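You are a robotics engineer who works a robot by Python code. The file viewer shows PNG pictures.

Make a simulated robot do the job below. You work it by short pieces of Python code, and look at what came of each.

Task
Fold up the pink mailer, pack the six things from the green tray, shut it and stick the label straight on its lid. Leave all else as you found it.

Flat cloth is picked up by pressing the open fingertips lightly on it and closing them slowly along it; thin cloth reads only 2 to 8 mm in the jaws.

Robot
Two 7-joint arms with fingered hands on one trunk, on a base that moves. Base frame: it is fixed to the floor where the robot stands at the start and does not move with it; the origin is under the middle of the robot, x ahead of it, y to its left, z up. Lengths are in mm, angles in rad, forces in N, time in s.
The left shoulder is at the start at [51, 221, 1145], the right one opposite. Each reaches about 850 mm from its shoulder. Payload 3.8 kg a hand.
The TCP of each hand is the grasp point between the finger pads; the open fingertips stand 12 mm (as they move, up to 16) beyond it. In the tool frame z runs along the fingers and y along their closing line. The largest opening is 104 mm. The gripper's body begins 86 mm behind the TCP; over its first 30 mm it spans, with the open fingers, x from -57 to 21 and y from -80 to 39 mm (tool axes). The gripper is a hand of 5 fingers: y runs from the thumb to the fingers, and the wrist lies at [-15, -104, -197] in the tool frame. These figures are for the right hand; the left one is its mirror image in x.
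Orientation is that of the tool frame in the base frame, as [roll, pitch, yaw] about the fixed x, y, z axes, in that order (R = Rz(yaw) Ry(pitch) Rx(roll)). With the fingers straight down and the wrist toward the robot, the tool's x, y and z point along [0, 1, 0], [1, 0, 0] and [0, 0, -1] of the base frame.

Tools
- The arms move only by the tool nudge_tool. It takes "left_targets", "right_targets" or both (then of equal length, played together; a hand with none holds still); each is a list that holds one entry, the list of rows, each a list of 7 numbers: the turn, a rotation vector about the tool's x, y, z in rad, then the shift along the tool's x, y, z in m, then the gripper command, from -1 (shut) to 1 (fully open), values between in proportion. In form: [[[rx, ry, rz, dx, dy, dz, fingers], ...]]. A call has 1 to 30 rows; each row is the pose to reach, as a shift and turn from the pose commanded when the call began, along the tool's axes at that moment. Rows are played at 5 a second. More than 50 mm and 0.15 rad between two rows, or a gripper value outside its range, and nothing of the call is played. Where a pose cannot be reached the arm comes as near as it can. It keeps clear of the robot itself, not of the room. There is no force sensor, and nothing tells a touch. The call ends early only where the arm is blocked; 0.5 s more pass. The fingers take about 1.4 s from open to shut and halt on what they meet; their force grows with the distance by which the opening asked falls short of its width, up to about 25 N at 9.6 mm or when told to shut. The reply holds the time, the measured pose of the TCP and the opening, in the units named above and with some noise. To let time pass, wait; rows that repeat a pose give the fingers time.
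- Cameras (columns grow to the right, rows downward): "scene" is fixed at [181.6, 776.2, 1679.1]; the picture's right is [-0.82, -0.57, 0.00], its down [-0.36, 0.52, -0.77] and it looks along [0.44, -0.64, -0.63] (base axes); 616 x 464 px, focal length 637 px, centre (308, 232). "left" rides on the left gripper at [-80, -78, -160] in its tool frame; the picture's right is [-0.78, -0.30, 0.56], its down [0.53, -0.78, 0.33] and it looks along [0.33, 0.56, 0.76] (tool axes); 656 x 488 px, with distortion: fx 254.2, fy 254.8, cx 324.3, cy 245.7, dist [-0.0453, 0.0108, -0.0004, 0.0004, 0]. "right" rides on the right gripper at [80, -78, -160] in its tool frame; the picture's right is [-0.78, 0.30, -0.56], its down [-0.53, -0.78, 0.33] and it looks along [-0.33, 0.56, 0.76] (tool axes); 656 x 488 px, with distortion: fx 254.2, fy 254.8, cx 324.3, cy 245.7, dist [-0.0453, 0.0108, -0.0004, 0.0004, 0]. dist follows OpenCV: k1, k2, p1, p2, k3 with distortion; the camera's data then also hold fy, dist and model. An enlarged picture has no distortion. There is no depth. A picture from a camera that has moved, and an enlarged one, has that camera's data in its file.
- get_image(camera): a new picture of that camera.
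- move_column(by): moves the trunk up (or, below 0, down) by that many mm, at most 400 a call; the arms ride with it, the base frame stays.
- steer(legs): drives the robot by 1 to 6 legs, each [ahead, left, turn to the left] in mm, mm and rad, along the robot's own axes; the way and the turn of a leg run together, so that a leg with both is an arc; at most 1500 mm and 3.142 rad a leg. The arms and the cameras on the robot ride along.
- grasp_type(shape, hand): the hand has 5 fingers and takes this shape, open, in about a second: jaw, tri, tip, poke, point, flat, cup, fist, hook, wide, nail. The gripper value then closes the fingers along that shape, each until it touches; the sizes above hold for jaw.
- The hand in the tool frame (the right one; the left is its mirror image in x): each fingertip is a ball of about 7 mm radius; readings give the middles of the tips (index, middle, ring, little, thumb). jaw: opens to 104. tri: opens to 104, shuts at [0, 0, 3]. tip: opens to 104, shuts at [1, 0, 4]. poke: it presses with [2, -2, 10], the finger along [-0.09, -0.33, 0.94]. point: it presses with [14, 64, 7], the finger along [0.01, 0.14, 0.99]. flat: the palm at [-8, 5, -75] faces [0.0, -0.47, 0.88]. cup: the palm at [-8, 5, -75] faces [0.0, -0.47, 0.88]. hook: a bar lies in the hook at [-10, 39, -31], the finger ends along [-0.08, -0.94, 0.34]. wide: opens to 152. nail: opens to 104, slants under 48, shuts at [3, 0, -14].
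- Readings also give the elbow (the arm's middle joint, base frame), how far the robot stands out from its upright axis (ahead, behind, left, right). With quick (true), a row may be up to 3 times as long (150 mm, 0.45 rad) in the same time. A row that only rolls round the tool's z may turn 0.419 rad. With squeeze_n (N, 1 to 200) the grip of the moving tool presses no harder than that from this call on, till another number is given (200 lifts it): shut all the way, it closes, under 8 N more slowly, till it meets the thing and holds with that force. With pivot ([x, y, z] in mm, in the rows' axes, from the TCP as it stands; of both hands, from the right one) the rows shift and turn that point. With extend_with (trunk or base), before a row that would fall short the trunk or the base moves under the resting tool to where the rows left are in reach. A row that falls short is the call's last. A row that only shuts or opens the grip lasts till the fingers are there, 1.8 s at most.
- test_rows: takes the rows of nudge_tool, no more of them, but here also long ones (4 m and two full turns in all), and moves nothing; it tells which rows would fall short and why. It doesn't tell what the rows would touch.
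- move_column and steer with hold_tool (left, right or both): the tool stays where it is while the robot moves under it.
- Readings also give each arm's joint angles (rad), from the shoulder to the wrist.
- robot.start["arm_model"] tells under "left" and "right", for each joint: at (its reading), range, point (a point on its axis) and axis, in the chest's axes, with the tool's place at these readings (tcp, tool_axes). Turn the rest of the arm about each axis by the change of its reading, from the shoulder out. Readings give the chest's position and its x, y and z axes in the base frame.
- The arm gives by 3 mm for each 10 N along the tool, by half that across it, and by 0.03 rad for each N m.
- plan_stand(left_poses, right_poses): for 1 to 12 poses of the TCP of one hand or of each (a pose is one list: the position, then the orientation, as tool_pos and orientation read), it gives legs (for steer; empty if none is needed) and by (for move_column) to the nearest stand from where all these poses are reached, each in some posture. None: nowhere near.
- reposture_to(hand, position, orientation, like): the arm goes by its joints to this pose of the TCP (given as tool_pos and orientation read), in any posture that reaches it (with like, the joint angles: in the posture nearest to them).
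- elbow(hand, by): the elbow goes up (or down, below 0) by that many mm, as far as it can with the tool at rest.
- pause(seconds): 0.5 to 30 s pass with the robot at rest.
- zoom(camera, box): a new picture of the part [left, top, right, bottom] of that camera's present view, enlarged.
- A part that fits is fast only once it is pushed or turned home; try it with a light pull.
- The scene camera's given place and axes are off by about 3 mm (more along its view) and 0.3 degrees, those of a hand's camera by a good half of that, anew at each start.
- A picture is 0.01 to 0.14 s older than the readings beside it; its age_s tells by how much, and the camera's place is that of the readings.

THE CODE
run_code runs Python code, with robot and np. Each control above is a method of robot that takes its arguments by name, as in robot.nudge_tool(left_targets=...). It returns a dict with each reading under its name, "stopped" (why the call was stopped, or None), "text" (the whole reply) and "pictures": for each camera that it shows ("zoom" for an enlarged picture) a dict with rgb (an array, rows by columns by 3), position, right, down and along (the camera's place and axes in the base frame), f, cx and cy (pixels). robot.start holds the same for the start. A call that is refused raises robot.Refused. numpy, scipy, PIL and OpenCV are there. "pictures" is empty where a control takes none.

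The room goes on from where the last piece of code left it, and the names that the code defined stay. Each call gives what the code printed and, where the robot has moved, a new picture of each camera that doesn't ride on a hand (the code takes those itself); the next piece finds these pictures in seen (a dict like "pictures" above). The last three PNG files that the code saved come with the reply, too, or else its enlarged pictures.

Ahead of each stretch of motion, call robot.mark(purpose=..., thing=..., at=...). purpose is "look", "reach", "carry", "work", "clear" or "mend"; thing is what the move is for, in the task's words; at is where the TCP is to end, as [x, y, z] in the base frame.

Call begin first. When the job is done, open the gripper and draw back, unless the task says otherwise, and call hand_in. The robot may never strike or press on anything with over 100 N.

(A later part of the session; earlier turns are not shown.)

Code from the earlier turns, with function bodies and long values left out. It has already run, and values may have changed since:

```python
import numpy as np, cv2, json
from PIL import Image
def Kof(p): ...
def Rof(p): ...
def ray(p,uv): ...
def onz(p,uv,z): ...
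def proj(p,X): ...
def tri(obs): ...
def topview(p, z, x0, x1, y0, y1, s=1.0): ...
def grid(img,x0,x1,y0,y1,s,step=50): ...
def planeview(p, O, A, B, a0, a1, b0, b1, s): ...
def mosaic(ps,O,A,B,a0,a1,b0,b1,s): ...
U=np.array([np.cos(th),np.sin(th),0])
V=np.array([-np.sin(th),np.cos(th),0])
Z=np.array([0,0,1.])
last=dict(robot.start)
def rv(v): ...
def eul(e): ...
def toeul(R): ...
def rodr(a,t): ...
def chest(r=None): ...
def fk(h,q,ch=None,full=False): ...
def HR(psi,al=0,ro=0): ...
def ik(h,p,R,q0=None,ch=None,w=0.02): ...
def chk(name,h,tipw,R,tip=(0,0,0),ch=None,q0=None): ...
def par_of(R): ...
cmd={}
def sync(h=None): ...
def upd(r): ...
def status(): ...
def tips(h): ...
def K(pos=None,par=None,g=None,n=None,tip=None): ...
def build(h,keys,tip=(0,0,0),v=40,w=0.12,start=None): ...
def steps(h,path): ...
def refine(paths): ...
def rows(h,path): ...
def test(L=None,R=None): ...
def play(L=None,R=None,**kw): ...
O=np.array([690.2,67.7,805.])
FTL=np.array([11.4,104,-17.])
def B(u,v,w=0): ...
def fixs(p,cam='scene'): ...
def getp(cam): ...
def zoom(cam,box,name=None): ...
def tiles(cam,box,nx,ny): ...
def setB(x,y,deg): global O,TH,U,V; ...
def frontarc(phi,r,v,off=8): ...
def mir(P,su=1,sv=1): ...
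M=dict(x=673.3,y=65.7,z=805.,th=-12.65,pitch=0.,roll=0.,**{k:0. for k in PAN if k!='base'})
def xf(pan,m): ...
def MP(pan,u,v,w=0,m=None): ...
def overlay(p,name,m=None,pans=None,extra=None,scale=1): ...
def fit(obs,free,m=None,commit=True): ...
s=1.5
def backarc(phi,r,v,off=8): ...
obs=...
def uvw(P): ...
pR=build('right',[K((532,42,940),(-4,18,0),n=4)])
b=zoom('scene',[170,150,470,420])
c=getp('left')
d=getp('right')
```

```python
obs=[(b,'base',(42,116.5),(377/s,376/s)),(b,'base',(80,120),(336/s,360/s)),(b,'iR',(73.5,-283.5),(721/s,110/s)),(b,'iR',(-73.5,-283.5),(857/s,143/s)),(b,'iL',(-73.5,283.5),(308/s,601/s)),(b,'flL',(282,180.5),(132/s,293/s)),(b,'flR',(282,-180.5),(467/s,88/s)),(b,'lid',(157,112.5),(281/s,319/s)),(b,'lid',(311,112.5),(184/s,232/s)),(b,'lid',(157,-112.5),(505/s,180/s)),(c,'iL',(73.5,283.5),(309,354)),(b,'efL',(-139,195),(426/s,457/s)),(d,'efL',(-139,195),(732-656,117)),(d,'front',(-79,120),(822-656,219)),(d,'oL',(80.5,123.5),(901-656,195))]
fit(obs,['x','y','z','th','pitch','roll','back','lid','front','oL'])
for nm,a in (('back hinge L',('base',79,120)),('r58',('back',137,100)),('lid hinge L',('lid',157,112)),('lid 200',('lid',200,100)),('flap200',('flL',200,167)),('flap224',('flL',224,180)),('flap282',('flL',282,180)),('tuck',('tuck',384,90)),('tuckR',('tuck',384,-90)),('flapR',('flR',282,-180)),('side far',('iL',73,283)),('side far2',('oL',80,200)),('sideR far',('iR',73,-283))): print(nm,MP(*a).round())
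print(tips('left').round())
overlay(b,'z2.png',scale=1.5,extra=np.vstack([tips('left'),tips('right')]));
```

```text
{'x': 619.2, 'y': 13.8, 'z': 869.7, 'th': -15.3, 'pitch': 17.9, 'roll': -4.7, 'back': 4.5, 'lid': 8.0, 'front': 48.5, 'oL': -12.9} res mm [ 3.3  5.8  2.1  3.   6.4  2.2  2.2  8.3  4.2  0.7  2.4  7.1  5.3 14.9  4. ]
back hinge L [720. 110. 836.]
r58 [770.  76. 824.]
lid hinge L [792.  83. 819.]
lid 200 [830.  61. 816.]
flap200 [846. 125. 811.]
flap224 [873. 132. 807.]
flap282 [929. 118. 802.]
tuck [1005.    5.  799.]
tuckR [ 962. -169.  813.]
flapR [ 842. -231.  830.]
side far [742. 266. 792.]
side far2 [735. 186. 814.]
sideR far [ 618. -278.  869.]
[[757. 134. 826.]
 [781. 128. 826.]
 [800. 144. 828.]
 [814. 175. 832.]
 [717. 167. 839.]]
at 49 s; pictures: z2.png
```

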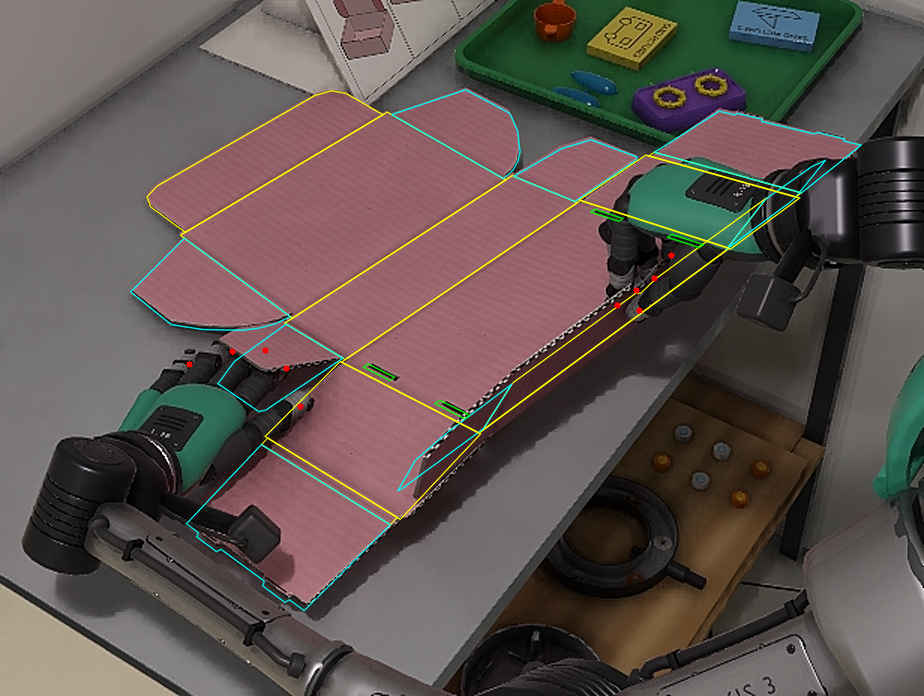

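```python
pL=build('left',[K((792,185,820),(-70,18,0),n=3),K((846,188,813),(-67,19,-4),n=3)],tip=FTL)
test(pL)
chk('ins','left',(858,50,812),HR(-68,19,-4),FTL)
robot.mark(purpose='mend',thing='pink mailer back wall',at=[float(x) for x in pL[-1]['p']])
play(pL,None);print(tips('left').round(1))
b=zoom('scene',[170,150,470,420])
M.update(x=612,y=22,z=878,th=-13,pitch=14.5,roll=0,back=3,lid=1,ebL=0,front=72,oL=-1)
overlay(b,'z2.png',scale=1.5,extra=np.vstack([tips('left'),tips('right')]));
c=getp('left');d=getp('right');Image.fromarray(np.hstack([c['rgb'],d['rgb']])).save('z3.png')
```

```text
6 rows; left hand would fall short: row 6 (row 6: the arm is stretched; short by 4.0 mm and 0.0 rad; the last pose is in reach with the trunk moved by -100.0 mm; with extend_with the robot looks for a place from which the rows are in reach)
left fingertips at the last pose, as now bent (base frame): [[821.0, 188.0, 818.0], [845.0, 186.0, 817.0], [863.0, 204.0, 817.0], [874.0, 236.0, 819.0], [778.0, 218.0, 832.0]]
ins                    err   0.0  0.00 q [ 1.11  0.2  -0.51  0.46  1.54 -1.15 -1.44] elbow [ 455.  289. 1003.] wrist [772. 291. 914.]
NOTE ["left joints allow a turn about the tool's z of: [0.0, 0.0]"]
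left pos [793.5 268.  766.1] par [-67.2  19.1  -3.6] dev [-2.6  0.4  2.1] [ 0.002 -0.007 -0.003] open 0.3 q [ 1.2   0.35 -0.4   0.25  1.55 -1.34 -1.67]
right pos [528.7  42.7 941.3] par [-4.2 18.   0.2] dev [-3.3  0.7  1.3] [ 0.004 -0.001 -0.004] open 0.0 q [ 0.61  0.16 -1.1   2.37 -0.44 -2.01  0.94]
[[817.4 188.  822.2]
 [843.6 186.8 817.9]
 [858.9 203.5 818.6]
 [870.5 236.4 819.2]
 [773.1 218.7 831.2]]
at 51 s; pictures: scene, z2.png, z3.png
```

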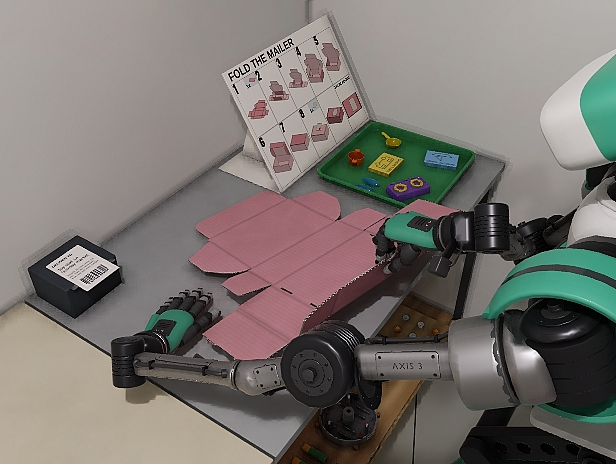

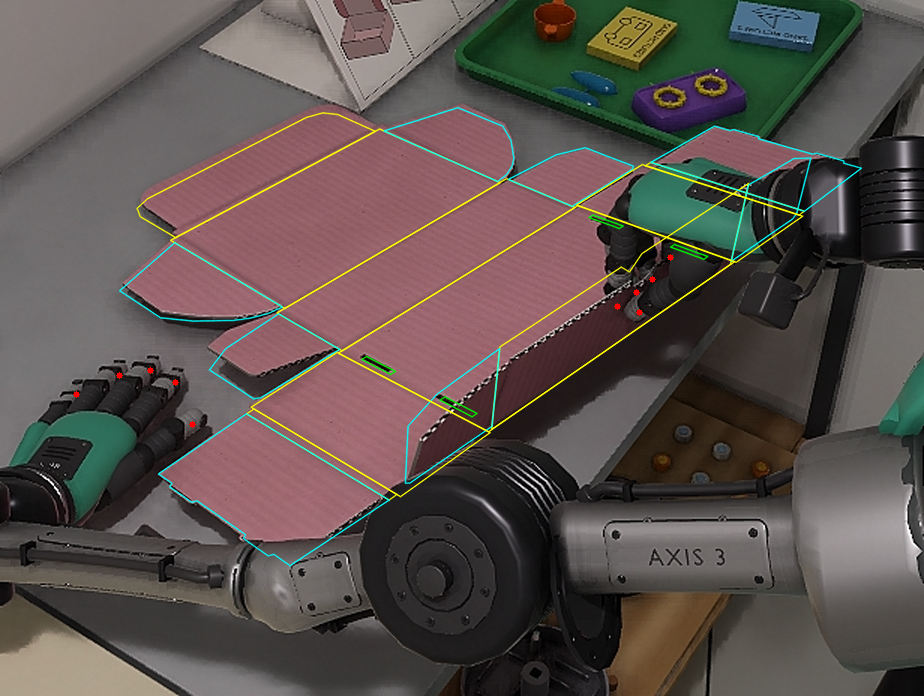

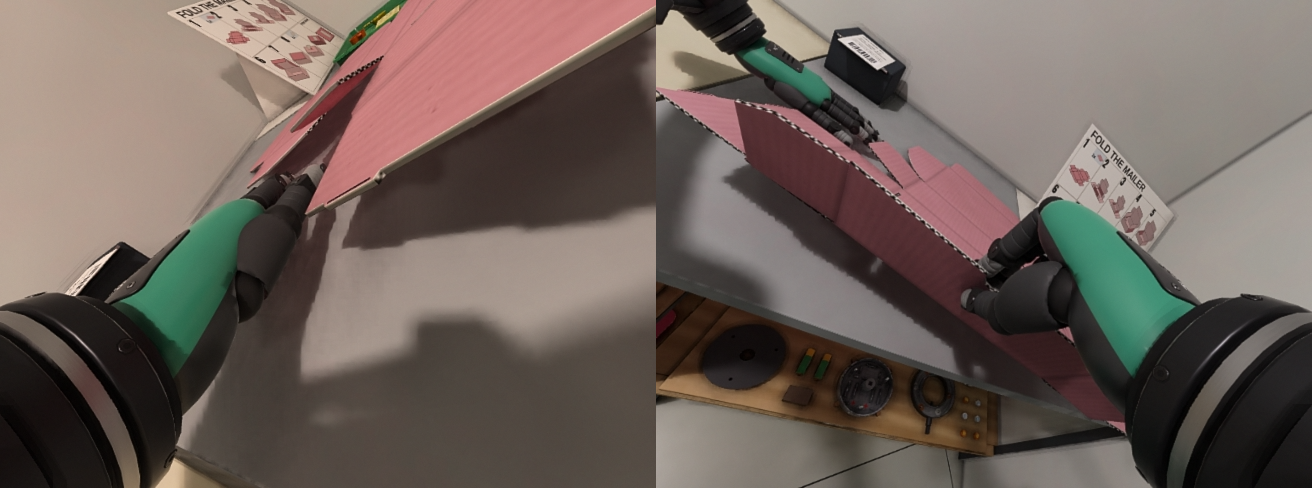

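```python
obs=[(b,'base',(42,116.5),(377/s,365/s)),(b,'base',(80,120),(336/s,350/s)),(b,'iR',(73.5,-283.5),(715/s,127/s)),(b,'iR',(-73.5,-283.5),(860/s,167/s)),(b,'iL',(73.5,283.5),(160/s,474/s)),(b,'flL',(282,180.5),(123/s,285/s)),(b,'flR',(282,-180.5),(459/s,105/s)),(b,'lid',(311,112.5),(175/s,235/s)),(b,'lid',(157,-112.5),(505/s,179/s)),(c,'iL',(73.5,283.5),(306,212)),(b,'efL',(-139,195),(420/s,440/s)),(d,'efL',(-139,195),(736-656,100)),(d,'front',(-79,120),(832-656,220)),(b,'ebL',(139,195),(208/s,347/s)),(b,'ebL',(85,195),(253/s,374/s))]
fit(obs,['x','y','z','th','pitch','roll','back','lid','front','oL','ebL'])
for nm,a in (('back hinge L',('base',79,120)),('r58',('back',137,100)),('lid hinge L',('lid',157,112)),('lid 200',('lid',200,100)),('flap200',('flL',200,167)),('flap224',('flL',224,180)),('flap282',('flL',282,180)),('tuck',('tuck',384,90)),('side far',('iL',73,283)),('side near',('iL',-73,283)),('side far2',('oL',80,200))): print(nm,MP(*a).round())
print(c['position'])
def pts_of(h,tipw,par,tip,loc):
    R_=HR(*par);return np.array(tipw)-R_@np.array(tip)+np.array(loc,float)@R_.T
LOC=last['left_fingertips']+[[-40,5,-72],[-25,-30,-92],[-80,-78,-160],[15,-104,-197]]
def inpanel(pan,P):
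    R_,t=xf(pan,M);return (np.array(P)-t)@R_
for par in((-68,12,-4),(-70,8,-5)):
    P=pts_of('left',(846,52,811),par,FTL,LOC);print(par);print(np.c_[P,inpanel('lid',P),inpanel('oL',P)].round());chk('ins','left',(846,52,811),HR(*par),FTL)
```

```text
{'x': 615.5, 'y': 17.5, 'z': 873.1, 'th': -13.8, 'pitch': 15.3, 'roll': -0.4, 'back': 5.5, 'lid': -0.3, 'front': 56.6, 'oL': -2.2, 'ebL': 13.6} res mm [0.7 3.5 0.8 0.6 0.8 0.7 1.9 1.2 3.1 2.6 0.8 1.9 4.9 1.2 1.5]
back hinge L [718. 116. 851.]
r58 [769.  83. 842.]
lid hinge L [791.  90. 838.]
lid 200 [829.  68. 831.]
flap200 [845. 133. 830.]
flap224 [871. 140. 826.]
flap282 [926. 127. 816.]
tuck [1002.   15.  798.]
side far [749. 276. 846.]
side near [612. 309. 885.]
side far2 [737. 194. 848.]
[677.  355.3 897.3]
(-68, 12, -4)
[[821.  52. 819. 198.  82. -12. 199.  82.  -2.]
 [847.  50. 813. 224.  87. -13. 225.  87.  -1.]
 [863.  67. 815. 235. 106.  -9. 235. 106.   5.]
 [875.  99. 819. 239. 141.  -5. 239. 141.  11.]
 [778.  82. 834. 148. 101.  -6. 148. 101.  -0.]
 [760. 134. 848. 116. 148.   3. 115. 147.   7.]
 [760. 176. 859. 104. 188.  12. 103. 187.  17.]
 [690. 213. 919.  18. 207.  58.  13. 205.  56.]
 [768. 280. 943.  72. 291.  93.  64. 287.  98.]]
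ins                    err   0.0  0.00 q [ 1.05  0.26 -0.53  0.72  1.39 -1.19 -1.22] elbow [442. 306. 988.] wrist [767. 281. 943.]
(-70, 8, -5)
[[821.  52. 820. 198.  83. -11. 199.  83.  -1.]
 [847.  50. 813. 224.  87. -13. 225.  87.  -1.]
 [863.  66. 815. 236. 106.  -9. 236. 106.   5.]
 [877.  97. 820. 241. 140.  -3. 241. 139.  13.]
 [780.  83. 838. 149. 103.  -1. 148. 103.   5.]
 [765. 135. 856. 119. 150.  12. 118. 149.  17.]
 [768. 176. 870. 109. 190.  24. 107. 189.  30.]
 [702. 212. 935.  26. 209.  76.  19. 207.  74.]
 [783. 275. 959.  85. 289. 112.  75. 285. 118.]]
ins                    err   0.0  0.00 q [ 1.14  0.23 -0.57  0.6   1.36 -1.25 -1.23] elbow [ 458.  295. 1009.] wrist [782. 275. 960.]
at 51 s; pictures: none, as the robot has not moved
```

```python
THB=np.array([-40.7,56.6,-46.5])
pL=build('left',[K((843,150,811),(-66,15,-3),n=2),K((846,48,811),(-68,13,-3),n=5),K((845,50,826),n=2)],tip=FTL)
robot.mark(purpose='mend',thing='pink mailer back wall',at=[float(x) for x in pL[-1]['p']])
play(pL,None);print(tips('left').round(1))
b=zoom('scene',[170,150,470,420])
overlay(b,'z2.png',scale=1.5,extra=np.vstack([tips('left'),tips('right')]));
c=getp('left');d=getp('right');Image.fromarray(np.hstack([c['rgb'],d['rgb']])).save('z3.png')
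```

```text
NOTE ["left joints allow a turn about the tool's z of: [0.175, -2.793]"]
left pos [793.3 134.1 786.6] par [-68.1  13.   -2.8] dev [-2.7 -1.3 -0.1] [ 0.001 -0.004 -0.002] open 0.3 q [ 1.    0.31 -0.56  0.85  1.41 -1.18 -1.16]
right pos [529.   42.4 941.3] par [-4.2 18.   0.6] dev [-3.   0.4  1.3] [ 0.01  -0.    -0.004] open 0.0 q [ 0.61  0.16 -1.1   2.37 -0.44 -2.01  0.95]
[[816.7  48.3 833.6]
 [840.6  45.7 828.9]
 [858.5  63.2 830.4]
 [870.2  94.9 833.9]
 [773.8  78.8 847.1]]
at 53 s; pictures: scene, z2.png, z3.png
```

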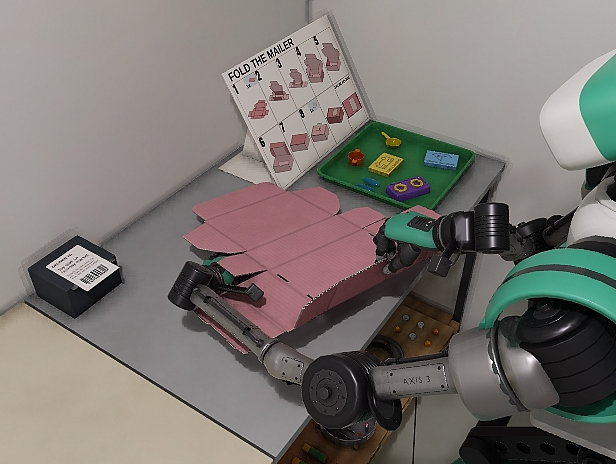

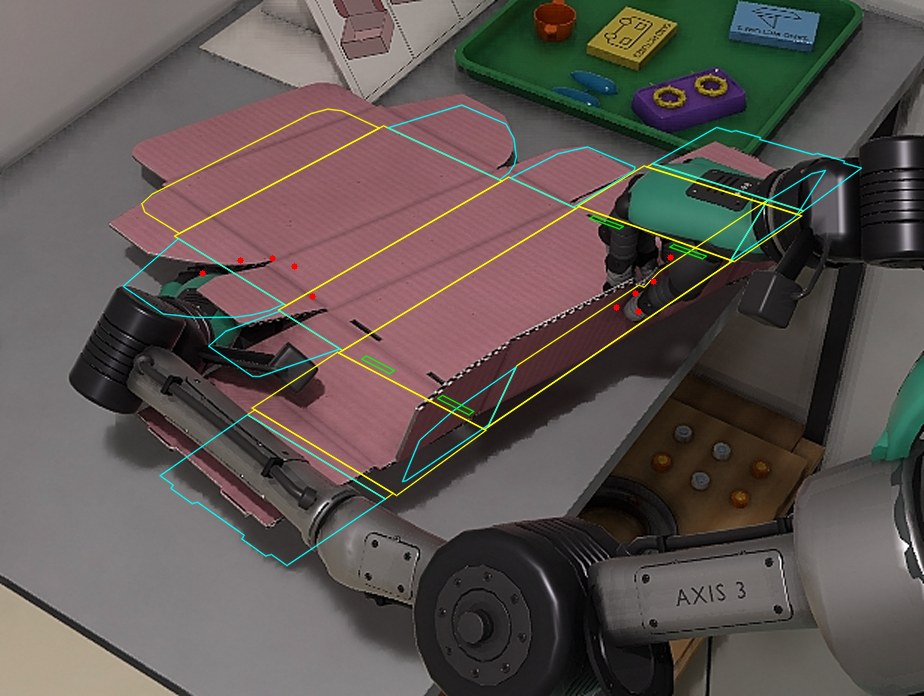

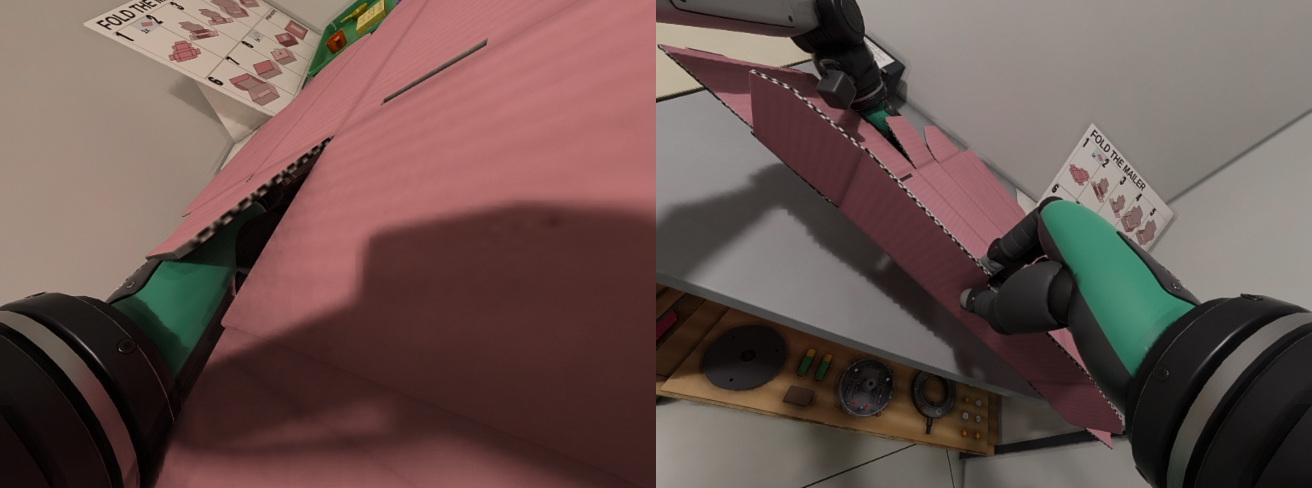

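```python
pL=build('left',[K((760,150,846),(-68,14,-3),n=4),K((741,212,834),(-71,16,-3),n=4)],tip=THB)
pR=build('right',[K((522,58,895),(6,17,0),n=4),K((511,76,856),(12,15,0),n=4)])
test(pL,pR)
robot.mark(purpose='carry',thing='pink mailer',at=[511,76,856])
play(pL,pR);print(tips('left').round(1))
b=zoom('scene',[150,150,470,440])
M.update(x=607,y=85,z=820,th=8,pitch=-10,roll=0,back=3,lid=-3,ebL=20,front=75,oL=-1)
overlay(b,'z2.png',scale=1.5,extra=np.vstack([tips('left'),tips('right')]));
c=getp('left');d=getp('right');Image.fromarray(np.hstack([c['rgb'],d['rgb']])).save('z3.png')
```

```text
8 rows; every row is in reach
left fingertips at the last pose, as now bent (base frame): [[779.0, 179.0, 824.0], [803.0, 176.0, 821.0], [822.0, 192.0, 821.0], [835.0, 223.0, 825.0], [738.0, 212.0, 835.0]]
right fingertips at the last pose, as now bent (base frame): [[515.0, 84.0, 854.0], [516.0, 66.0, 856.0], [515.0, 49.0, 857.0], [517.0, 34.0, 870.0], [504.0, 75.0, 853.0]]
NOTE ["left joints allow a turn about the tool's z of: [0.175, -3.491]", "right joints allow a turn about the tool's z of: [0.873, -4.712]"]
left pos [760.3 262.1 772.3] par [-71.   16.1  -3. ] dev [-2.6 -1.4  0.6] [-0.001  0.    -0.001] open 0.3 q [ 0.94  0.49 -0.41  0.79  1.55 -1.36 -1.43]
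right pos [508.6  76.5 858.4] par [12.  15.  -0.2] dev [-2.4  0.5  2.4] [-0.003 -0.     0.001] open 0.0 q [ 0.48  0.32 -1.18  2.32 -0.33 -1.65  0.95]
[[778.9 177.9 823.9]
 [804.7 174.9 819.3]
 [821.4 190.5 820.6]
 [834.5 221.2 822.9]
 [739.2 211.  835.7]]
at 55 s; pictures: scene, z2.png, z3.png
```

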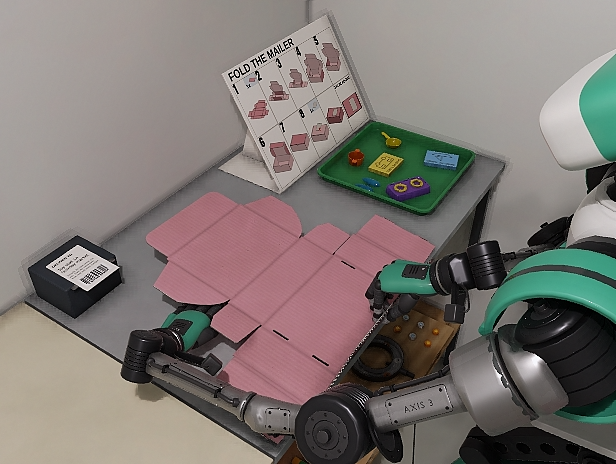

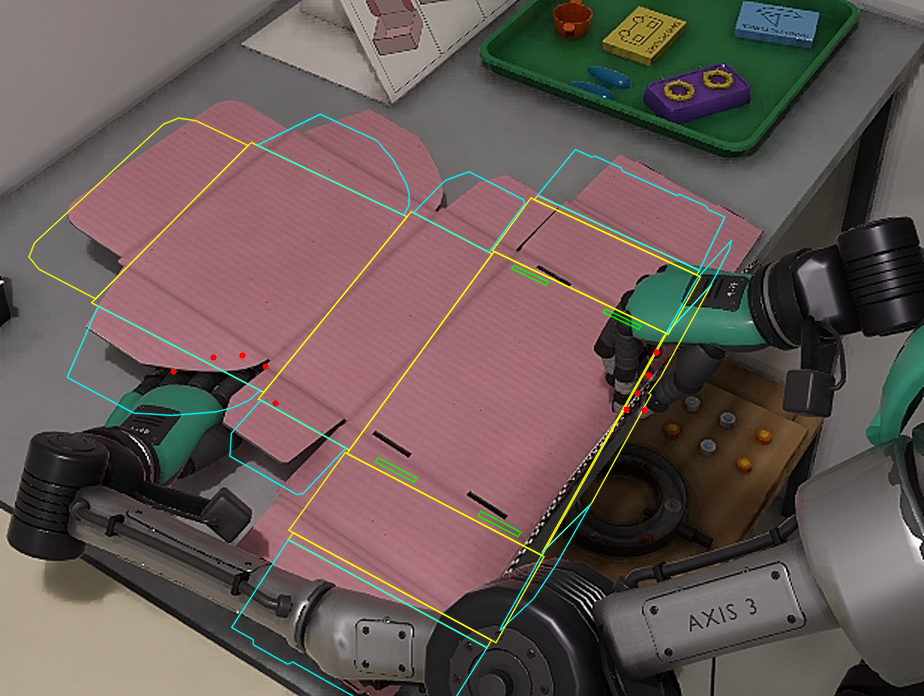

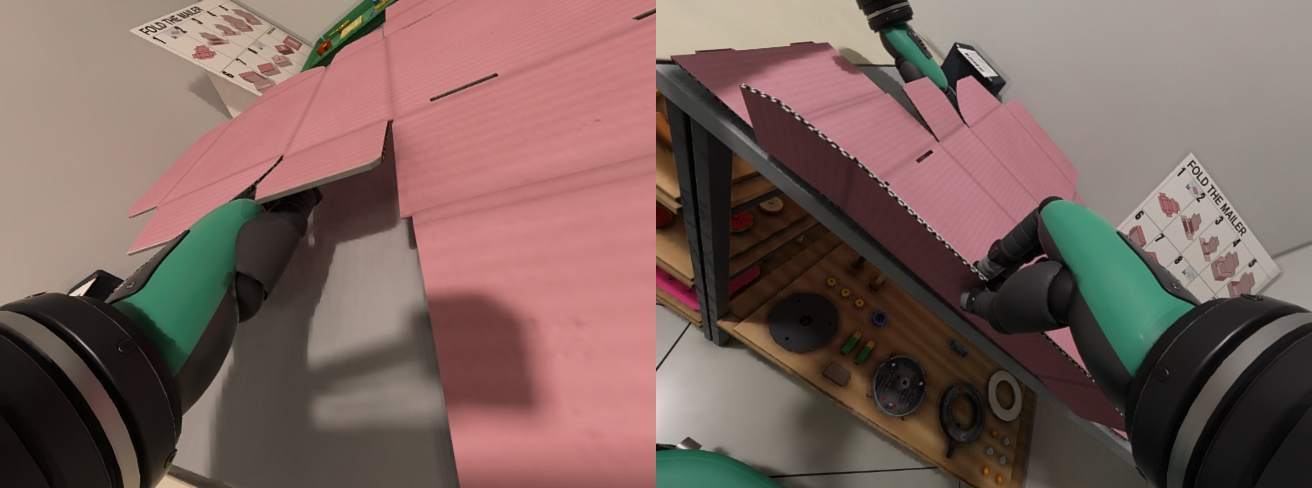

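```python
obs=[(b,'base',(42,116.5),(392/s,443/s)),(b,'base',(-42,116.5),(487/s,505/s)),(b,'base',(42,-116.5),(554/s,276/s)),(b,'base',(80,120),(343/s,421/s)),(b,'iR',(73.5,-283.5),(620/s,154/s)),(b,'iR',(-73.5,-283.5),(762/s,232/s)),(b,'flL',(282,180.5),(89/s,329/s)),(b,'flR',(282,-180.5),(363/s,110/s)),(b,'lid',(311,112.5),(118/s,262/s)),(b,'lid',(157,112.5),(268/s,360/s)),(c,'base',(42,116.5),(464,87)),(c,'base',(80,121),(390,121)),(c,'oL',(80.5,201),(400,218)),(d,'base',(42,116.5),(924-656,157)),(d,'iL',(-73.5,283.5),(672-656,57)),(d,'iL',(73.5,283.5),(829-656,43)),(d,'efL',(-139,195),(741-656,86)),(b,'ebL',(139,195),(224/s,442/s)),(b,'ebL',(85,195),(280/s,463/s))]
fit(obs,['x','y','z','th','pitch','roll','back','lid','front','oL','ebL'])
for nm,a in (('back hinge L',('base',79,120)),('back hinge R',('base',79,-120)),('front hinge L',('base',-79,120)),('front hinge R',('base',-79,-120)),('wall top',('front',-156.5,20)),('tuck',('tuck',384,90))): print(nm,MP(*a).round())
print(inpanel('back',tips('left')).round())
overlay(b,'z2.png',scale=1.5,extra=np.vstack([tips('left'),tips('right')]));
```

```text
{'x': 604.2, 'y': 76.1, 'z': 824.6, 'th': 1.1, 'pitch': -8.8, 'roll': 2.0, 'back': -2.5, 'lid': 4.1, 'front': 73.2, 'oL': -2.0, 'ebL': 8.0} res mm [1.4 1.8 3.2 4.1 3.2 1.1 3.9 4.2 1.3 5.1 5.5 2.3 3.  2.  1.8 1.3 0.3 6.6 5.9]
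back hinge L [679. 198. 841.]
back hinge R [685. -42. 832.]
front hinge L [523. 194. 817.]
front hinge R [529. -45. 808.]
wall top [493.  91. 882.]
tuck [981. 173. 890.]
[[176.  97. -27.]
 [201.  93. -34.]
 [218. 109. -35.]
 [232. 139. -36.]
 [138. 132. -12.]]
at 55 s; pictures: z2.png
```

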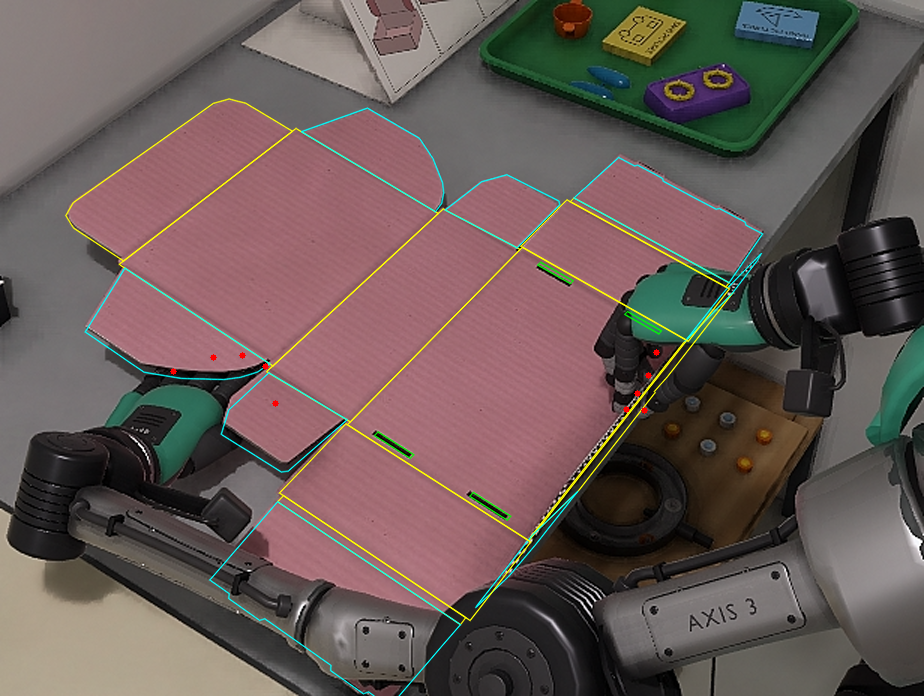

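```python
pL=build('left',[K((745,182,834),(-74,16,-2),n=3)],tip=THB)
pR=build('right',[K((517,76,851),(6,14,0),n=3)])
robot.mark(purpose='carry',thing='pink mailer',at=[517,76,851])
play(pL,pR)
setB(609,74,0)
pR=build('right',[K((517,76,853),(4,14,0),-0.35,n=2),K((514,77,900),(3,14,0),-0.35,n=3),K((560,85,900),(1,13,0),-0.7,n=2),K(B(-27,18,60),(0,13,0),-0.8,n=2),K(B(-27,18,28),n=2)])
test(None,pR)
robot.mark(purpose='reach',thing='pink mailer base',at=[float(x) for x in B(-27,18,2)])
play(None,pR)
b=zoom('scene',[150,150,470,440])
M.update(x=609,y=74,th=0,z=822)
overlay(b,'z2.png',scale=1.5,extra=np.vstack([tips('left'),tips('right')]));
c=getp('left');d=getp('right');Image.fromarray(np.hstack([overlay(c,None),overlay(d,None)])).save('z3.png')
```

```text
NOTE ["left joints allow a turn about the tool's z of: [0.175, -3.316]", "right joints allow a turn about the tool's z of: [0.698, -4.887]"]
left pos [767.1 231.8 772.6] par [-74.2  15.8  -1.8] dev [-3.5 -0.8  0.3] [ 0.004 -0.002 -0.004] open 0.3 q [ 0.97  0.43 -0.44  0.76  1.53 -1.36 -1.46]
right pos [514.9  75.4 852.5] par [ 5.8 14.  -0.2] dev [-2.1 -0.6  1.5] [-0.004  0.    -0.004] open 0.0 q [ 0.48  0.25 -1.18  2.26 -0.39 -1.72  1.  ]
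11 rows; every row is in reach
right fingertips at the last pose, as now bent (base frame): [[587.0, 97.0, 831.0], [585.0, 80.0, 833.0], [582.0, 64.0, 835.0], [580.0, 49.0, 847.0], [575.0, 91.0, 830.0]]
NOTE ["right joints allow a turn about the tool's z of: [0.698, -4.538]"]
left pos [767.2 232.1 772.4] par [-74.1  15.8  -1.8] dev [-3.4 -0.5  0.1] [ 0.004 -0.002 -0.001] open 0.3 q [ 0.97  0.43 -0.44  0.76  1.53 -1.36 -1.46]
right pos [581.9  91.2 833.9] par [-0. 13.  0.] dev [-0.1 -0.8  0.9] [-0.    -0.001 -0.001] open 11.5 q [ 0.54  0.13 -1.08  2.   -0.36 -1.65  1.02]
at 59 s; pictures: scene, z2.png, z3.png
```

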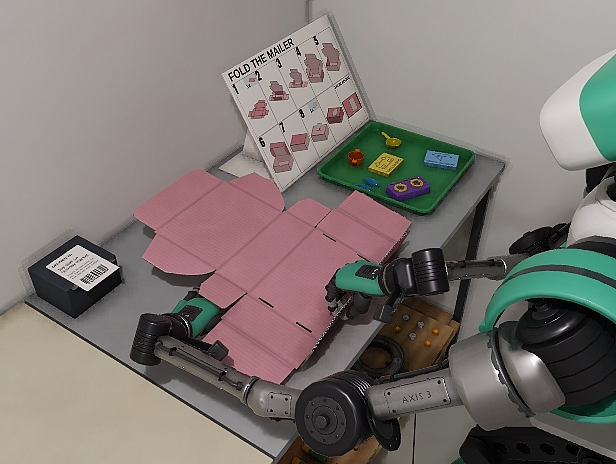

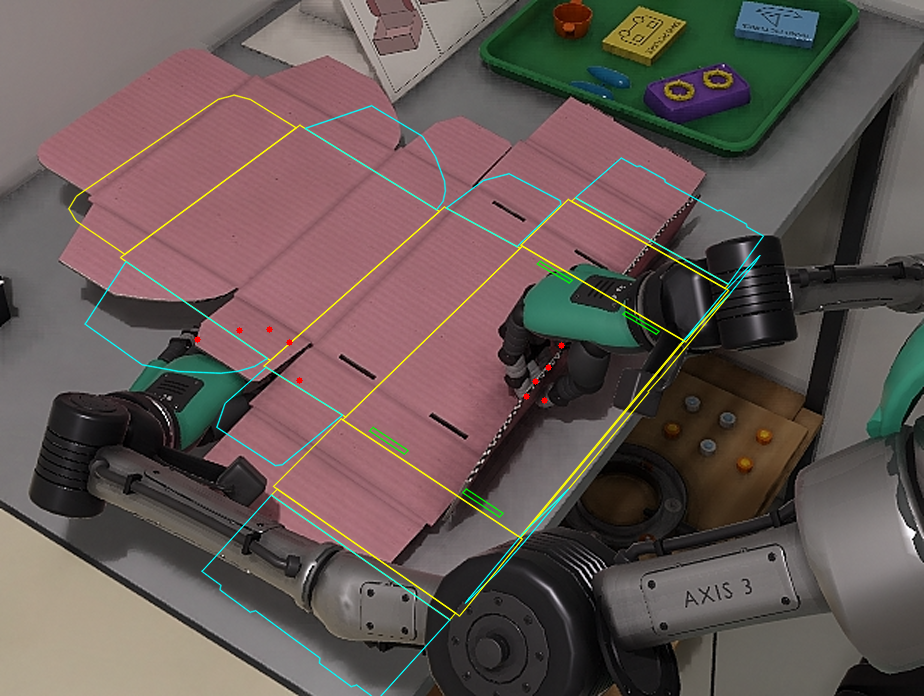

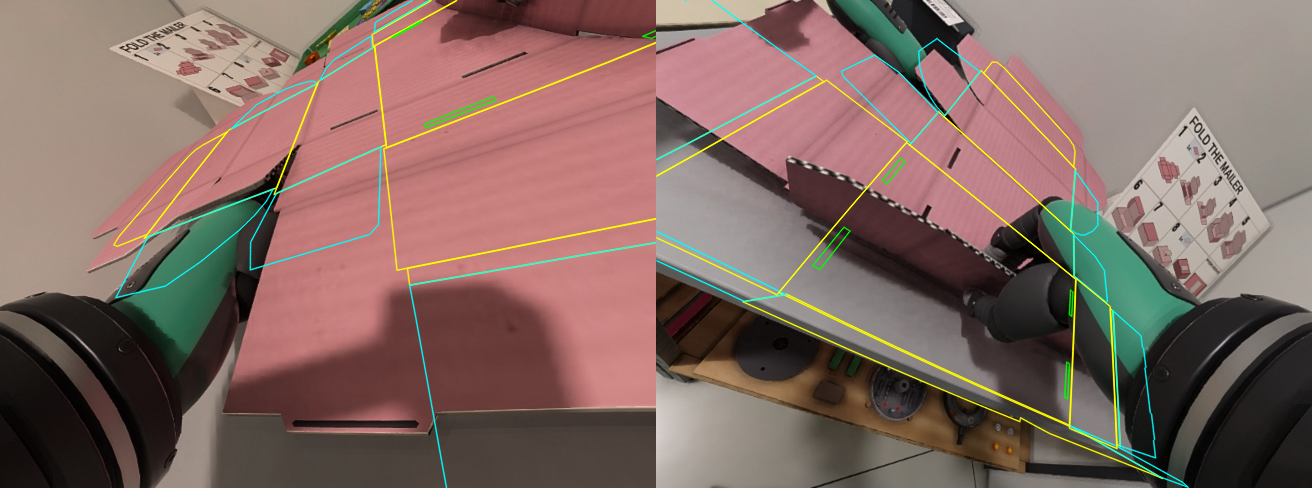

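```python
M.update(x=675,y=70,th=0,z=830,pitch=-13)
obs=[(b,'base',(42,116.5),(357/s,367/s)),(b,'base',(-42,116.5),(448/s,426/s)),(b,'base',(42,-116.5),(509/s,211/s)),(b,'base',(80,120),(311/s,345/s)),(b,'iR',(73.5,-283.5),(570/s,97/s)),(b,'iR',(-73.5,-283.5),(705/s,173/s)),(b,'flL',(282,180.5),(60/s,261/s)),(b,'flR',(282,-180.5),(327/s,56/s)),(b,'lid',(311,112.5),(85/s,200/s)),(b,'lid',(157,112.5),(236/s,288/s)),(c,'base',(42,116.5),(354,120)),(c,'base',(-42,116.5),(494,65)),(c,'iL',(73.5,283.5),(224,413)),(d,'base',(42,116.5),(954-656,158)),(d,'efL',(-139,195),(788-656,158)),(b,'oL',(-80.5,201),(430/s,525/s))]
fit(obs,['x','y','z','th','pitch','roll','back','lid','front','oL'])
for nm,a in (('back hinge L',('base',79,120)),('back hinge R',('base',79,-120)),('front hinge L',('base',-79,120)),('front hinge R',('base',-79,-120)),('wall top',('front',-156.5,20)),('tuck',('tuck',384,90))): print(nm,MP(*a).round())
print(inpanel('back',tips('left')).round());print(inpanel('front',tips('right')).round())
overlay(b,'z2.png',scale=1.5,extra=np.vstack([tips('left'),tips('right')]));overlay(d,'z3.png',scale=1.5);
```

```text
{'x': 671.9, 'y': 34.8, 'z': 830.8, 'th': 2.9, 'pitch': -12.3, 'roll': 2.1, 'back': -1.0, 'lid': -2.8, 'front': 77.9, 'oL': 2.7} res mm [0.2 0.9 2.9 2.4 2.2 2.  3.1 2.9 2.5 2.9 2.6 3.1 0.6 1.4 2.5 2.3]
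back hinge L [742. 158. 852.]
back hinge R [756. -81. 843.]
front hinge L [588. 151. 818.]
front hinge R [602. -89. 810.]
wall top [563.  47. 885.]
tuck [1044.  144.  900.]
[[110. 105. -35.]
 [134.  99. -42.]
 [153. 113. -46.]
 [171. 142. -44.]
 [ 76. 142. -19.]]
[[ -96.   67.    6.]
 [ -96.   51.    7.]
 [ -99.   34.    6.]
 [-112.   19.    9.]
 [-101.   63.   -6.]]
at 59 s; pictures: z2.png, z3.png
```

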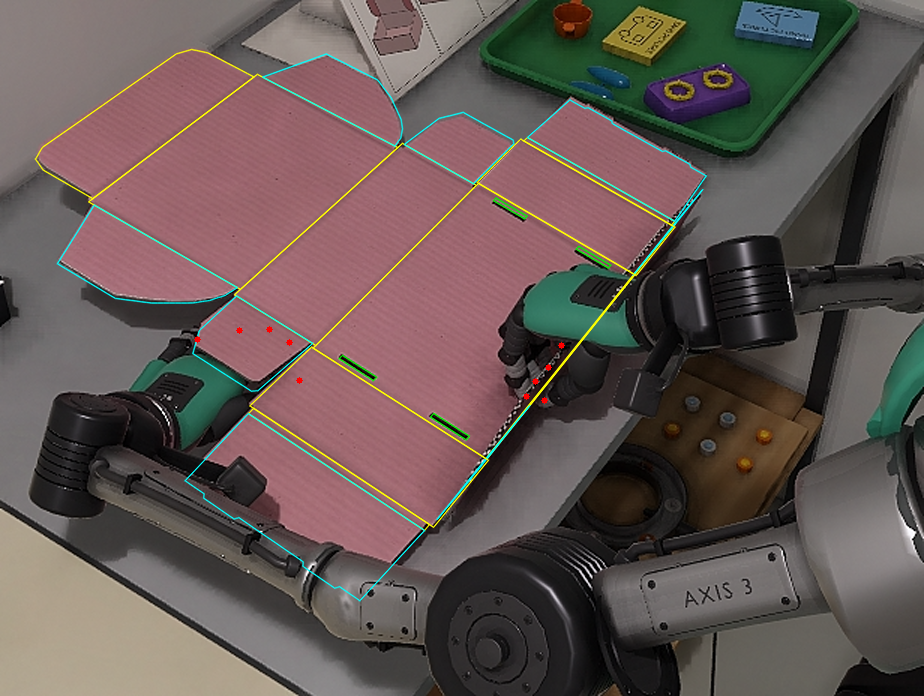

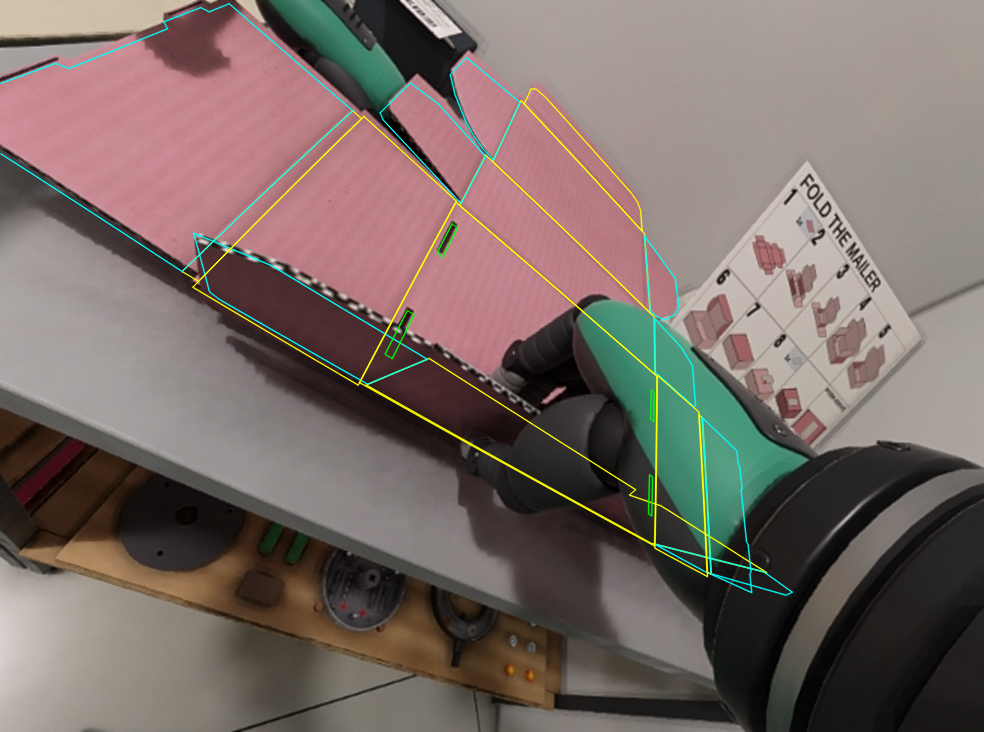

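```python
robot.mark(purpose='mend',thing='pink mailer',at=[520,116,830])
play(None,[dict(cmd['right'],g=-1.)])
pR=build('right',[K((520,116,830),(3,14,0),n=5)])
pL=build('left',[K((746,166,825),(-76,22,0),n=5)],tip=THB)
test(pL,pR)
play(pL,pR);print(tips('left').round(),last['right_fingertips'])
b=zoom('scene',[150,150,470,440])
M.update(x=608,y=60,th=0,z=820,pitch=-9)
overlay(b,'z2.png',scale=1.5,extra=np.vstack([tips('left'),tips('right')]));
c=getp('left');d=getp('right');Image.fromarray(np.hstack([overlay(c,None),overlay(d,None)])).save('z3.png')
```

```text
NOTE ["right joints allow a turn about the tool's z of: [0.698, -4.538]"]
left pos [767.3 232.2 772.6] par [-74.1  15.8  -1.9] dev [-3.3 -0.4  0.3] [ 0.004  0.    -0.001] open 0.3 q [ 0.97  0.43 -0.44  0.76  1.53 -1.36 -1.46]
right pos [581.9  91.2 833.9] par [ 0.1 13.   0. ] dev [-0.1 -0.8  0.9] [ 0.    -0.001  0.001] open 4.1 q [ 0.54  0.13 -1.08  2.   -0.36 -1.65  1.02]
5 rows; every row is in reach
left fingertips at the last pose, as now bent (base frame): [[782.0, 129.0, 821.0], [806.0, 123.0, 819.0], [826.0, 138.0, 821.0], [841.0, 168.0, 825.0], [744.0, 166.0, 827.0]]
right fingertips at the last pose, as now bent (base frame): [[525.0, 123.0, 830.0], [528.0, 106.0, 831.0], [529.0, 88.0, 834.0], [526.0, 74.0, 845.0], [513.0, 116.0, 829.0]]
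NOTE ["left joints allow a turn about the tool's z of: [0.0, -3.491]", "right joints allow a turn about the tool's z of: [0.698, -4.712]"]
left pos [774.6 208.6 760.9] par [-76.1  21.8   0.5] dev [-2.4 -1.3  0.2] [ 0.005 -0.008 -0.002] open 96.2 q [ 0.99  0.36 -0.4   0.62  1.58 -1.35 -1.63]
right pos [519.5 115.2 831.9] par [ 2.8 13.8 -0.1] dev [-0.5 -0.8  1.9] [-0.001  0.003 -0.004] open 4.4 q [ 0.48  0.12 -1.23  2.08 -0.47 -1.72  1.06]
[[781. 129. 819.]
 [807. 122. 818.]
 [825. 136. 820.]
 [841. 167. 825.]
 [743. 165. 826.]] [[6.7, 9.0, 3.5], [-10.4, 6.8, 2.5], [-26.7, 5.0, -0.7], [-41.8, 6.0, -11.5], [2.3, -4.0, 1.1]]
at 63 s; pictures: scene, z2.png, z3.png
```

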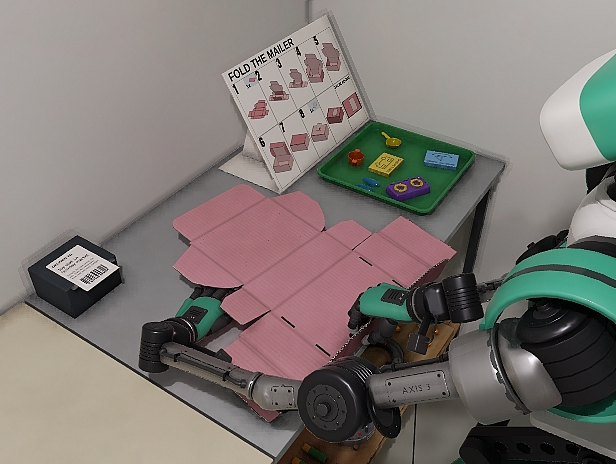

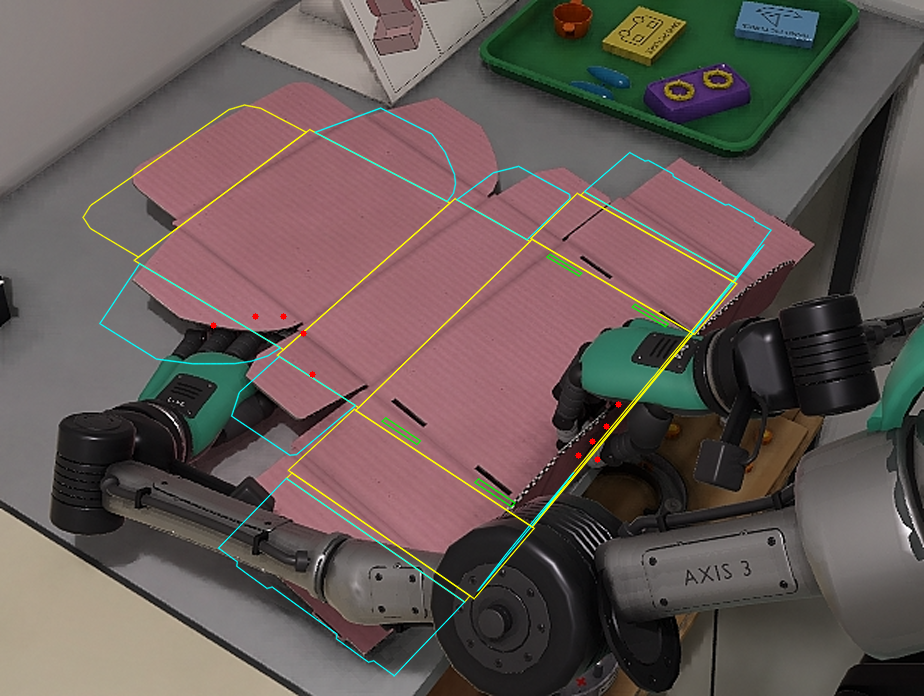

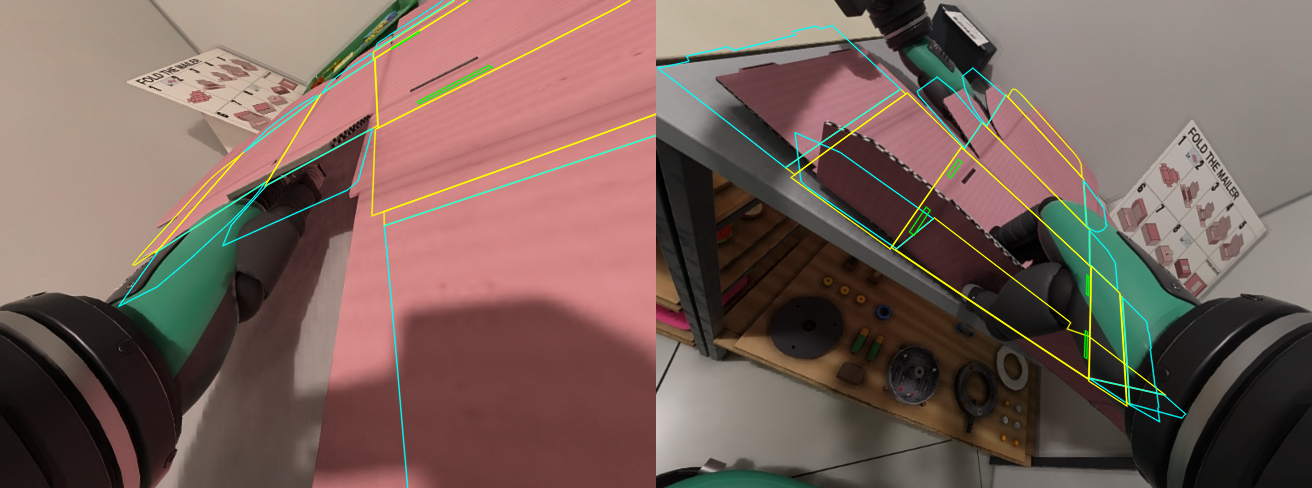

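```python
M.update(x=600,y=40,th=-7,z=820,pitch=-9)
obs=[(b,'base',(42,116.5),(409/s,413/s)),(b,'base',(-42,116.5),(494/s,481/s)),(b,'base',(42,-116.5),(596/s,267/s)),(b,'base',(80,120),(366/s,387/s)),(b,'iR',(73.5,-283.5),(681/s,158/s)),(b,'iR',(-73.5,-283.5),(815/s,244/s)),(b,'flL',(282,180.5),(134/s,281/s)),(b,'flR',(282,-180.5),(438/s,98/s)),(b,'lid',(311,112.5),(173/s,222/s)),(b,'lid',(157,112.5),(301/s,323/s)),(c,'base',(42,116.5),(444,75)),(c,'oL',(80.5,201),(350,196)),(d,'base',(42,116.5),(968-656,176)),(d,'iL',(-73.5,283.5),(716-656,79)),(d,'efL',(-139,195),(825-656,123)),(b,'ebL',(139,195),(248/s,377/s)),(b,'ebL',(85,195),(300/s,418/s))]
fit(obs,['x','y','z','th','pitch','roll','back','lid','front','oL','ebL'])
for nm,a in (('back hinge L',('base',79,120)),('back hinge R',('base',79,-120)),('front hinge L',('base',-79,120)),('front hinge R',('base',-79,-120)),('wall top',('front',-156.5,70)),('tuck',('tuck',384,90))): print(nm,MP(*a).round())
print(inpanel('back',tips('left')).round());print(inpanel('front',tips('right')).round())
overlay(b,'z2.png',scale=1.5,extra=np.vstack([tips('left'),tips('right')]));overlay(d,'z3.png',scale=1.5);
```

```text
{'x': 598.3, 'y': 47.4, 'z': 820.3, 'th': -6.7, 'pitch': -8.5, 'roll': 2.4, 'back': -0.6, 'lid': -1.7, 'front': 80.6, 'oL': -0.6, 'ebL': 13.6} res mm [1.5 1.5 2.6 4.  1.3 2.  1.5 2.8 1.6 4.1 5.9 2.7 1.4 3.  1.4 1.2 1. ]
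back hinge L [689. 157. 837.]
back hinge R [663. -81. 827.]
front hinge L [534. 176. 814.]
front hinge R [508. -63. 804.]
wall top [505. 125. 885.]
tuck [987.  93. 871.]
[[171. 101. -30.]
 [197.  97. -34.]
 [212. 113. -36.]
 [226. 145. -34.]
 [129. 132. -19.]]
[[ -98.   67.    6.]
 [ -99.   50.    6.]
 [-102.   34.    8.]
 [-113.   19.   12.]
 [-101.   61.   -6.]]
at 63 s; pictures: z2.png, z3.png
```

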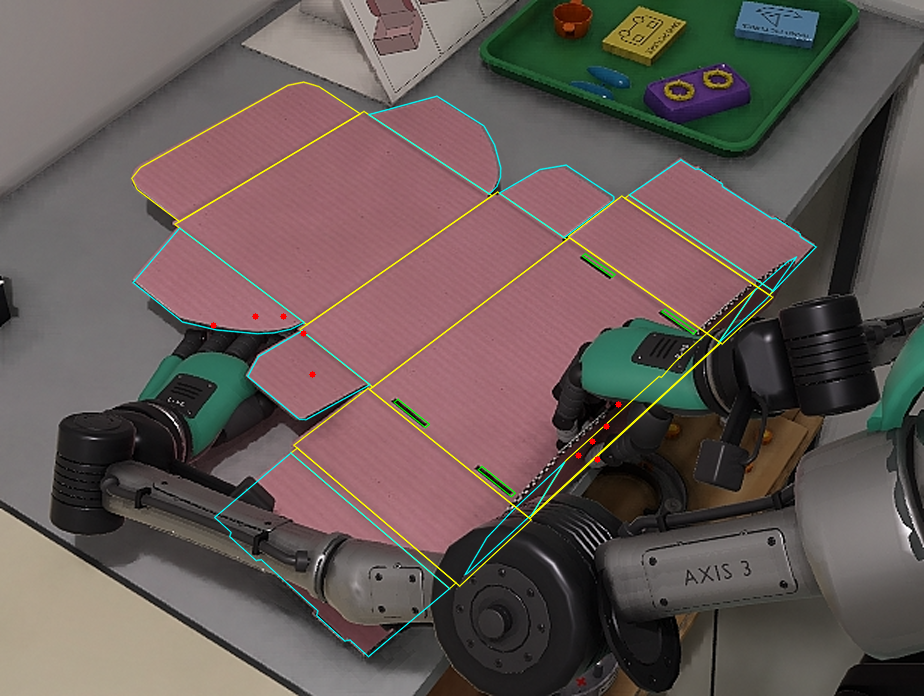

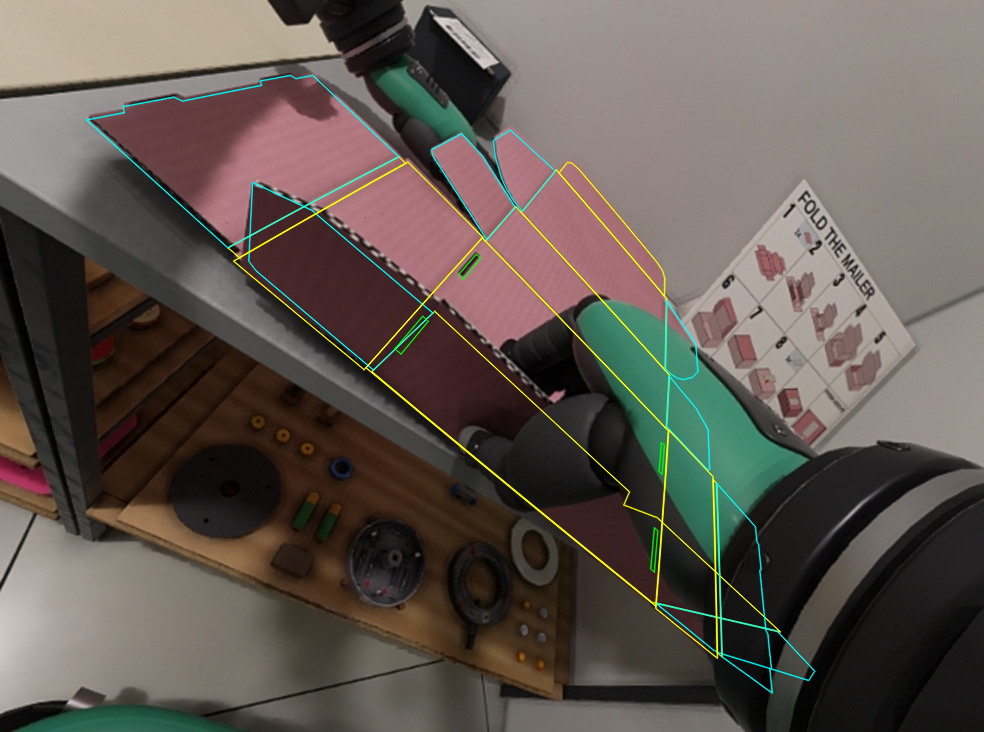

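```python
pR=build('right',[K((522,115,824),(-2,14,0),-0.02,n=2),K((525,115,820),(-5,14,0),-0.02,n=1),K((527,115,803),(-5,14,0),n=2)])
robot.mark(purpose='work',thing='pink mailer base',at=[527,115,803])
play(None,pR);print(tips('right').round(),last['right_fingertips'])
b=zoom('scene',[150,150,470,440])
M.update(z=805,pitch=0,roll=0,back=22,x=600)
overlay(b,'z2.png',scale=1.5,extra=np.vstack([tips('left'),tips('right')]));
c=getp('left');d=getp('right');Image.fromarray(np.hstack([overlay(c,None),overlay(d,None)])).save('z3.png')
```

```text
NOTE ["right joints allow a turn about the tool's z of: [0.524, -4.887]"]
left pos [773.6 208.7 762.1] par [-76.1  21.7   0.5] dev [-3.4 -1.2  1.4] [ 0.006 -0.007 -0.001] open 96.2 q [ 0.99  0.36 -0.4   0.62  1.58 -1.35 -1.62]
right pos [524.8 114.6 807.7] par [-5.  14.6  0.3] dev [-2.2 -0.4  4.7] [ 0.004 -0.011  0.   ] open 48.8 q [ 0.45  0.08 -1.24  1.97 -0.56 -1.73  1.18]
[[558. 118. 813.]
 [554. 101. 813.]
 [553.  85. 816.]
 [553.  69. 828.]
 [494. 118. 796.]] [[6.0, 33.0, 3.2], [-11.3, 30.9, 2.9], [-26.8, 31.4, -0.2], [-42.8, 35.8, -11.5], [0.2, -33.1, 3.0]]
at 64 s; pictures: scene, z2.png, z3.png
```

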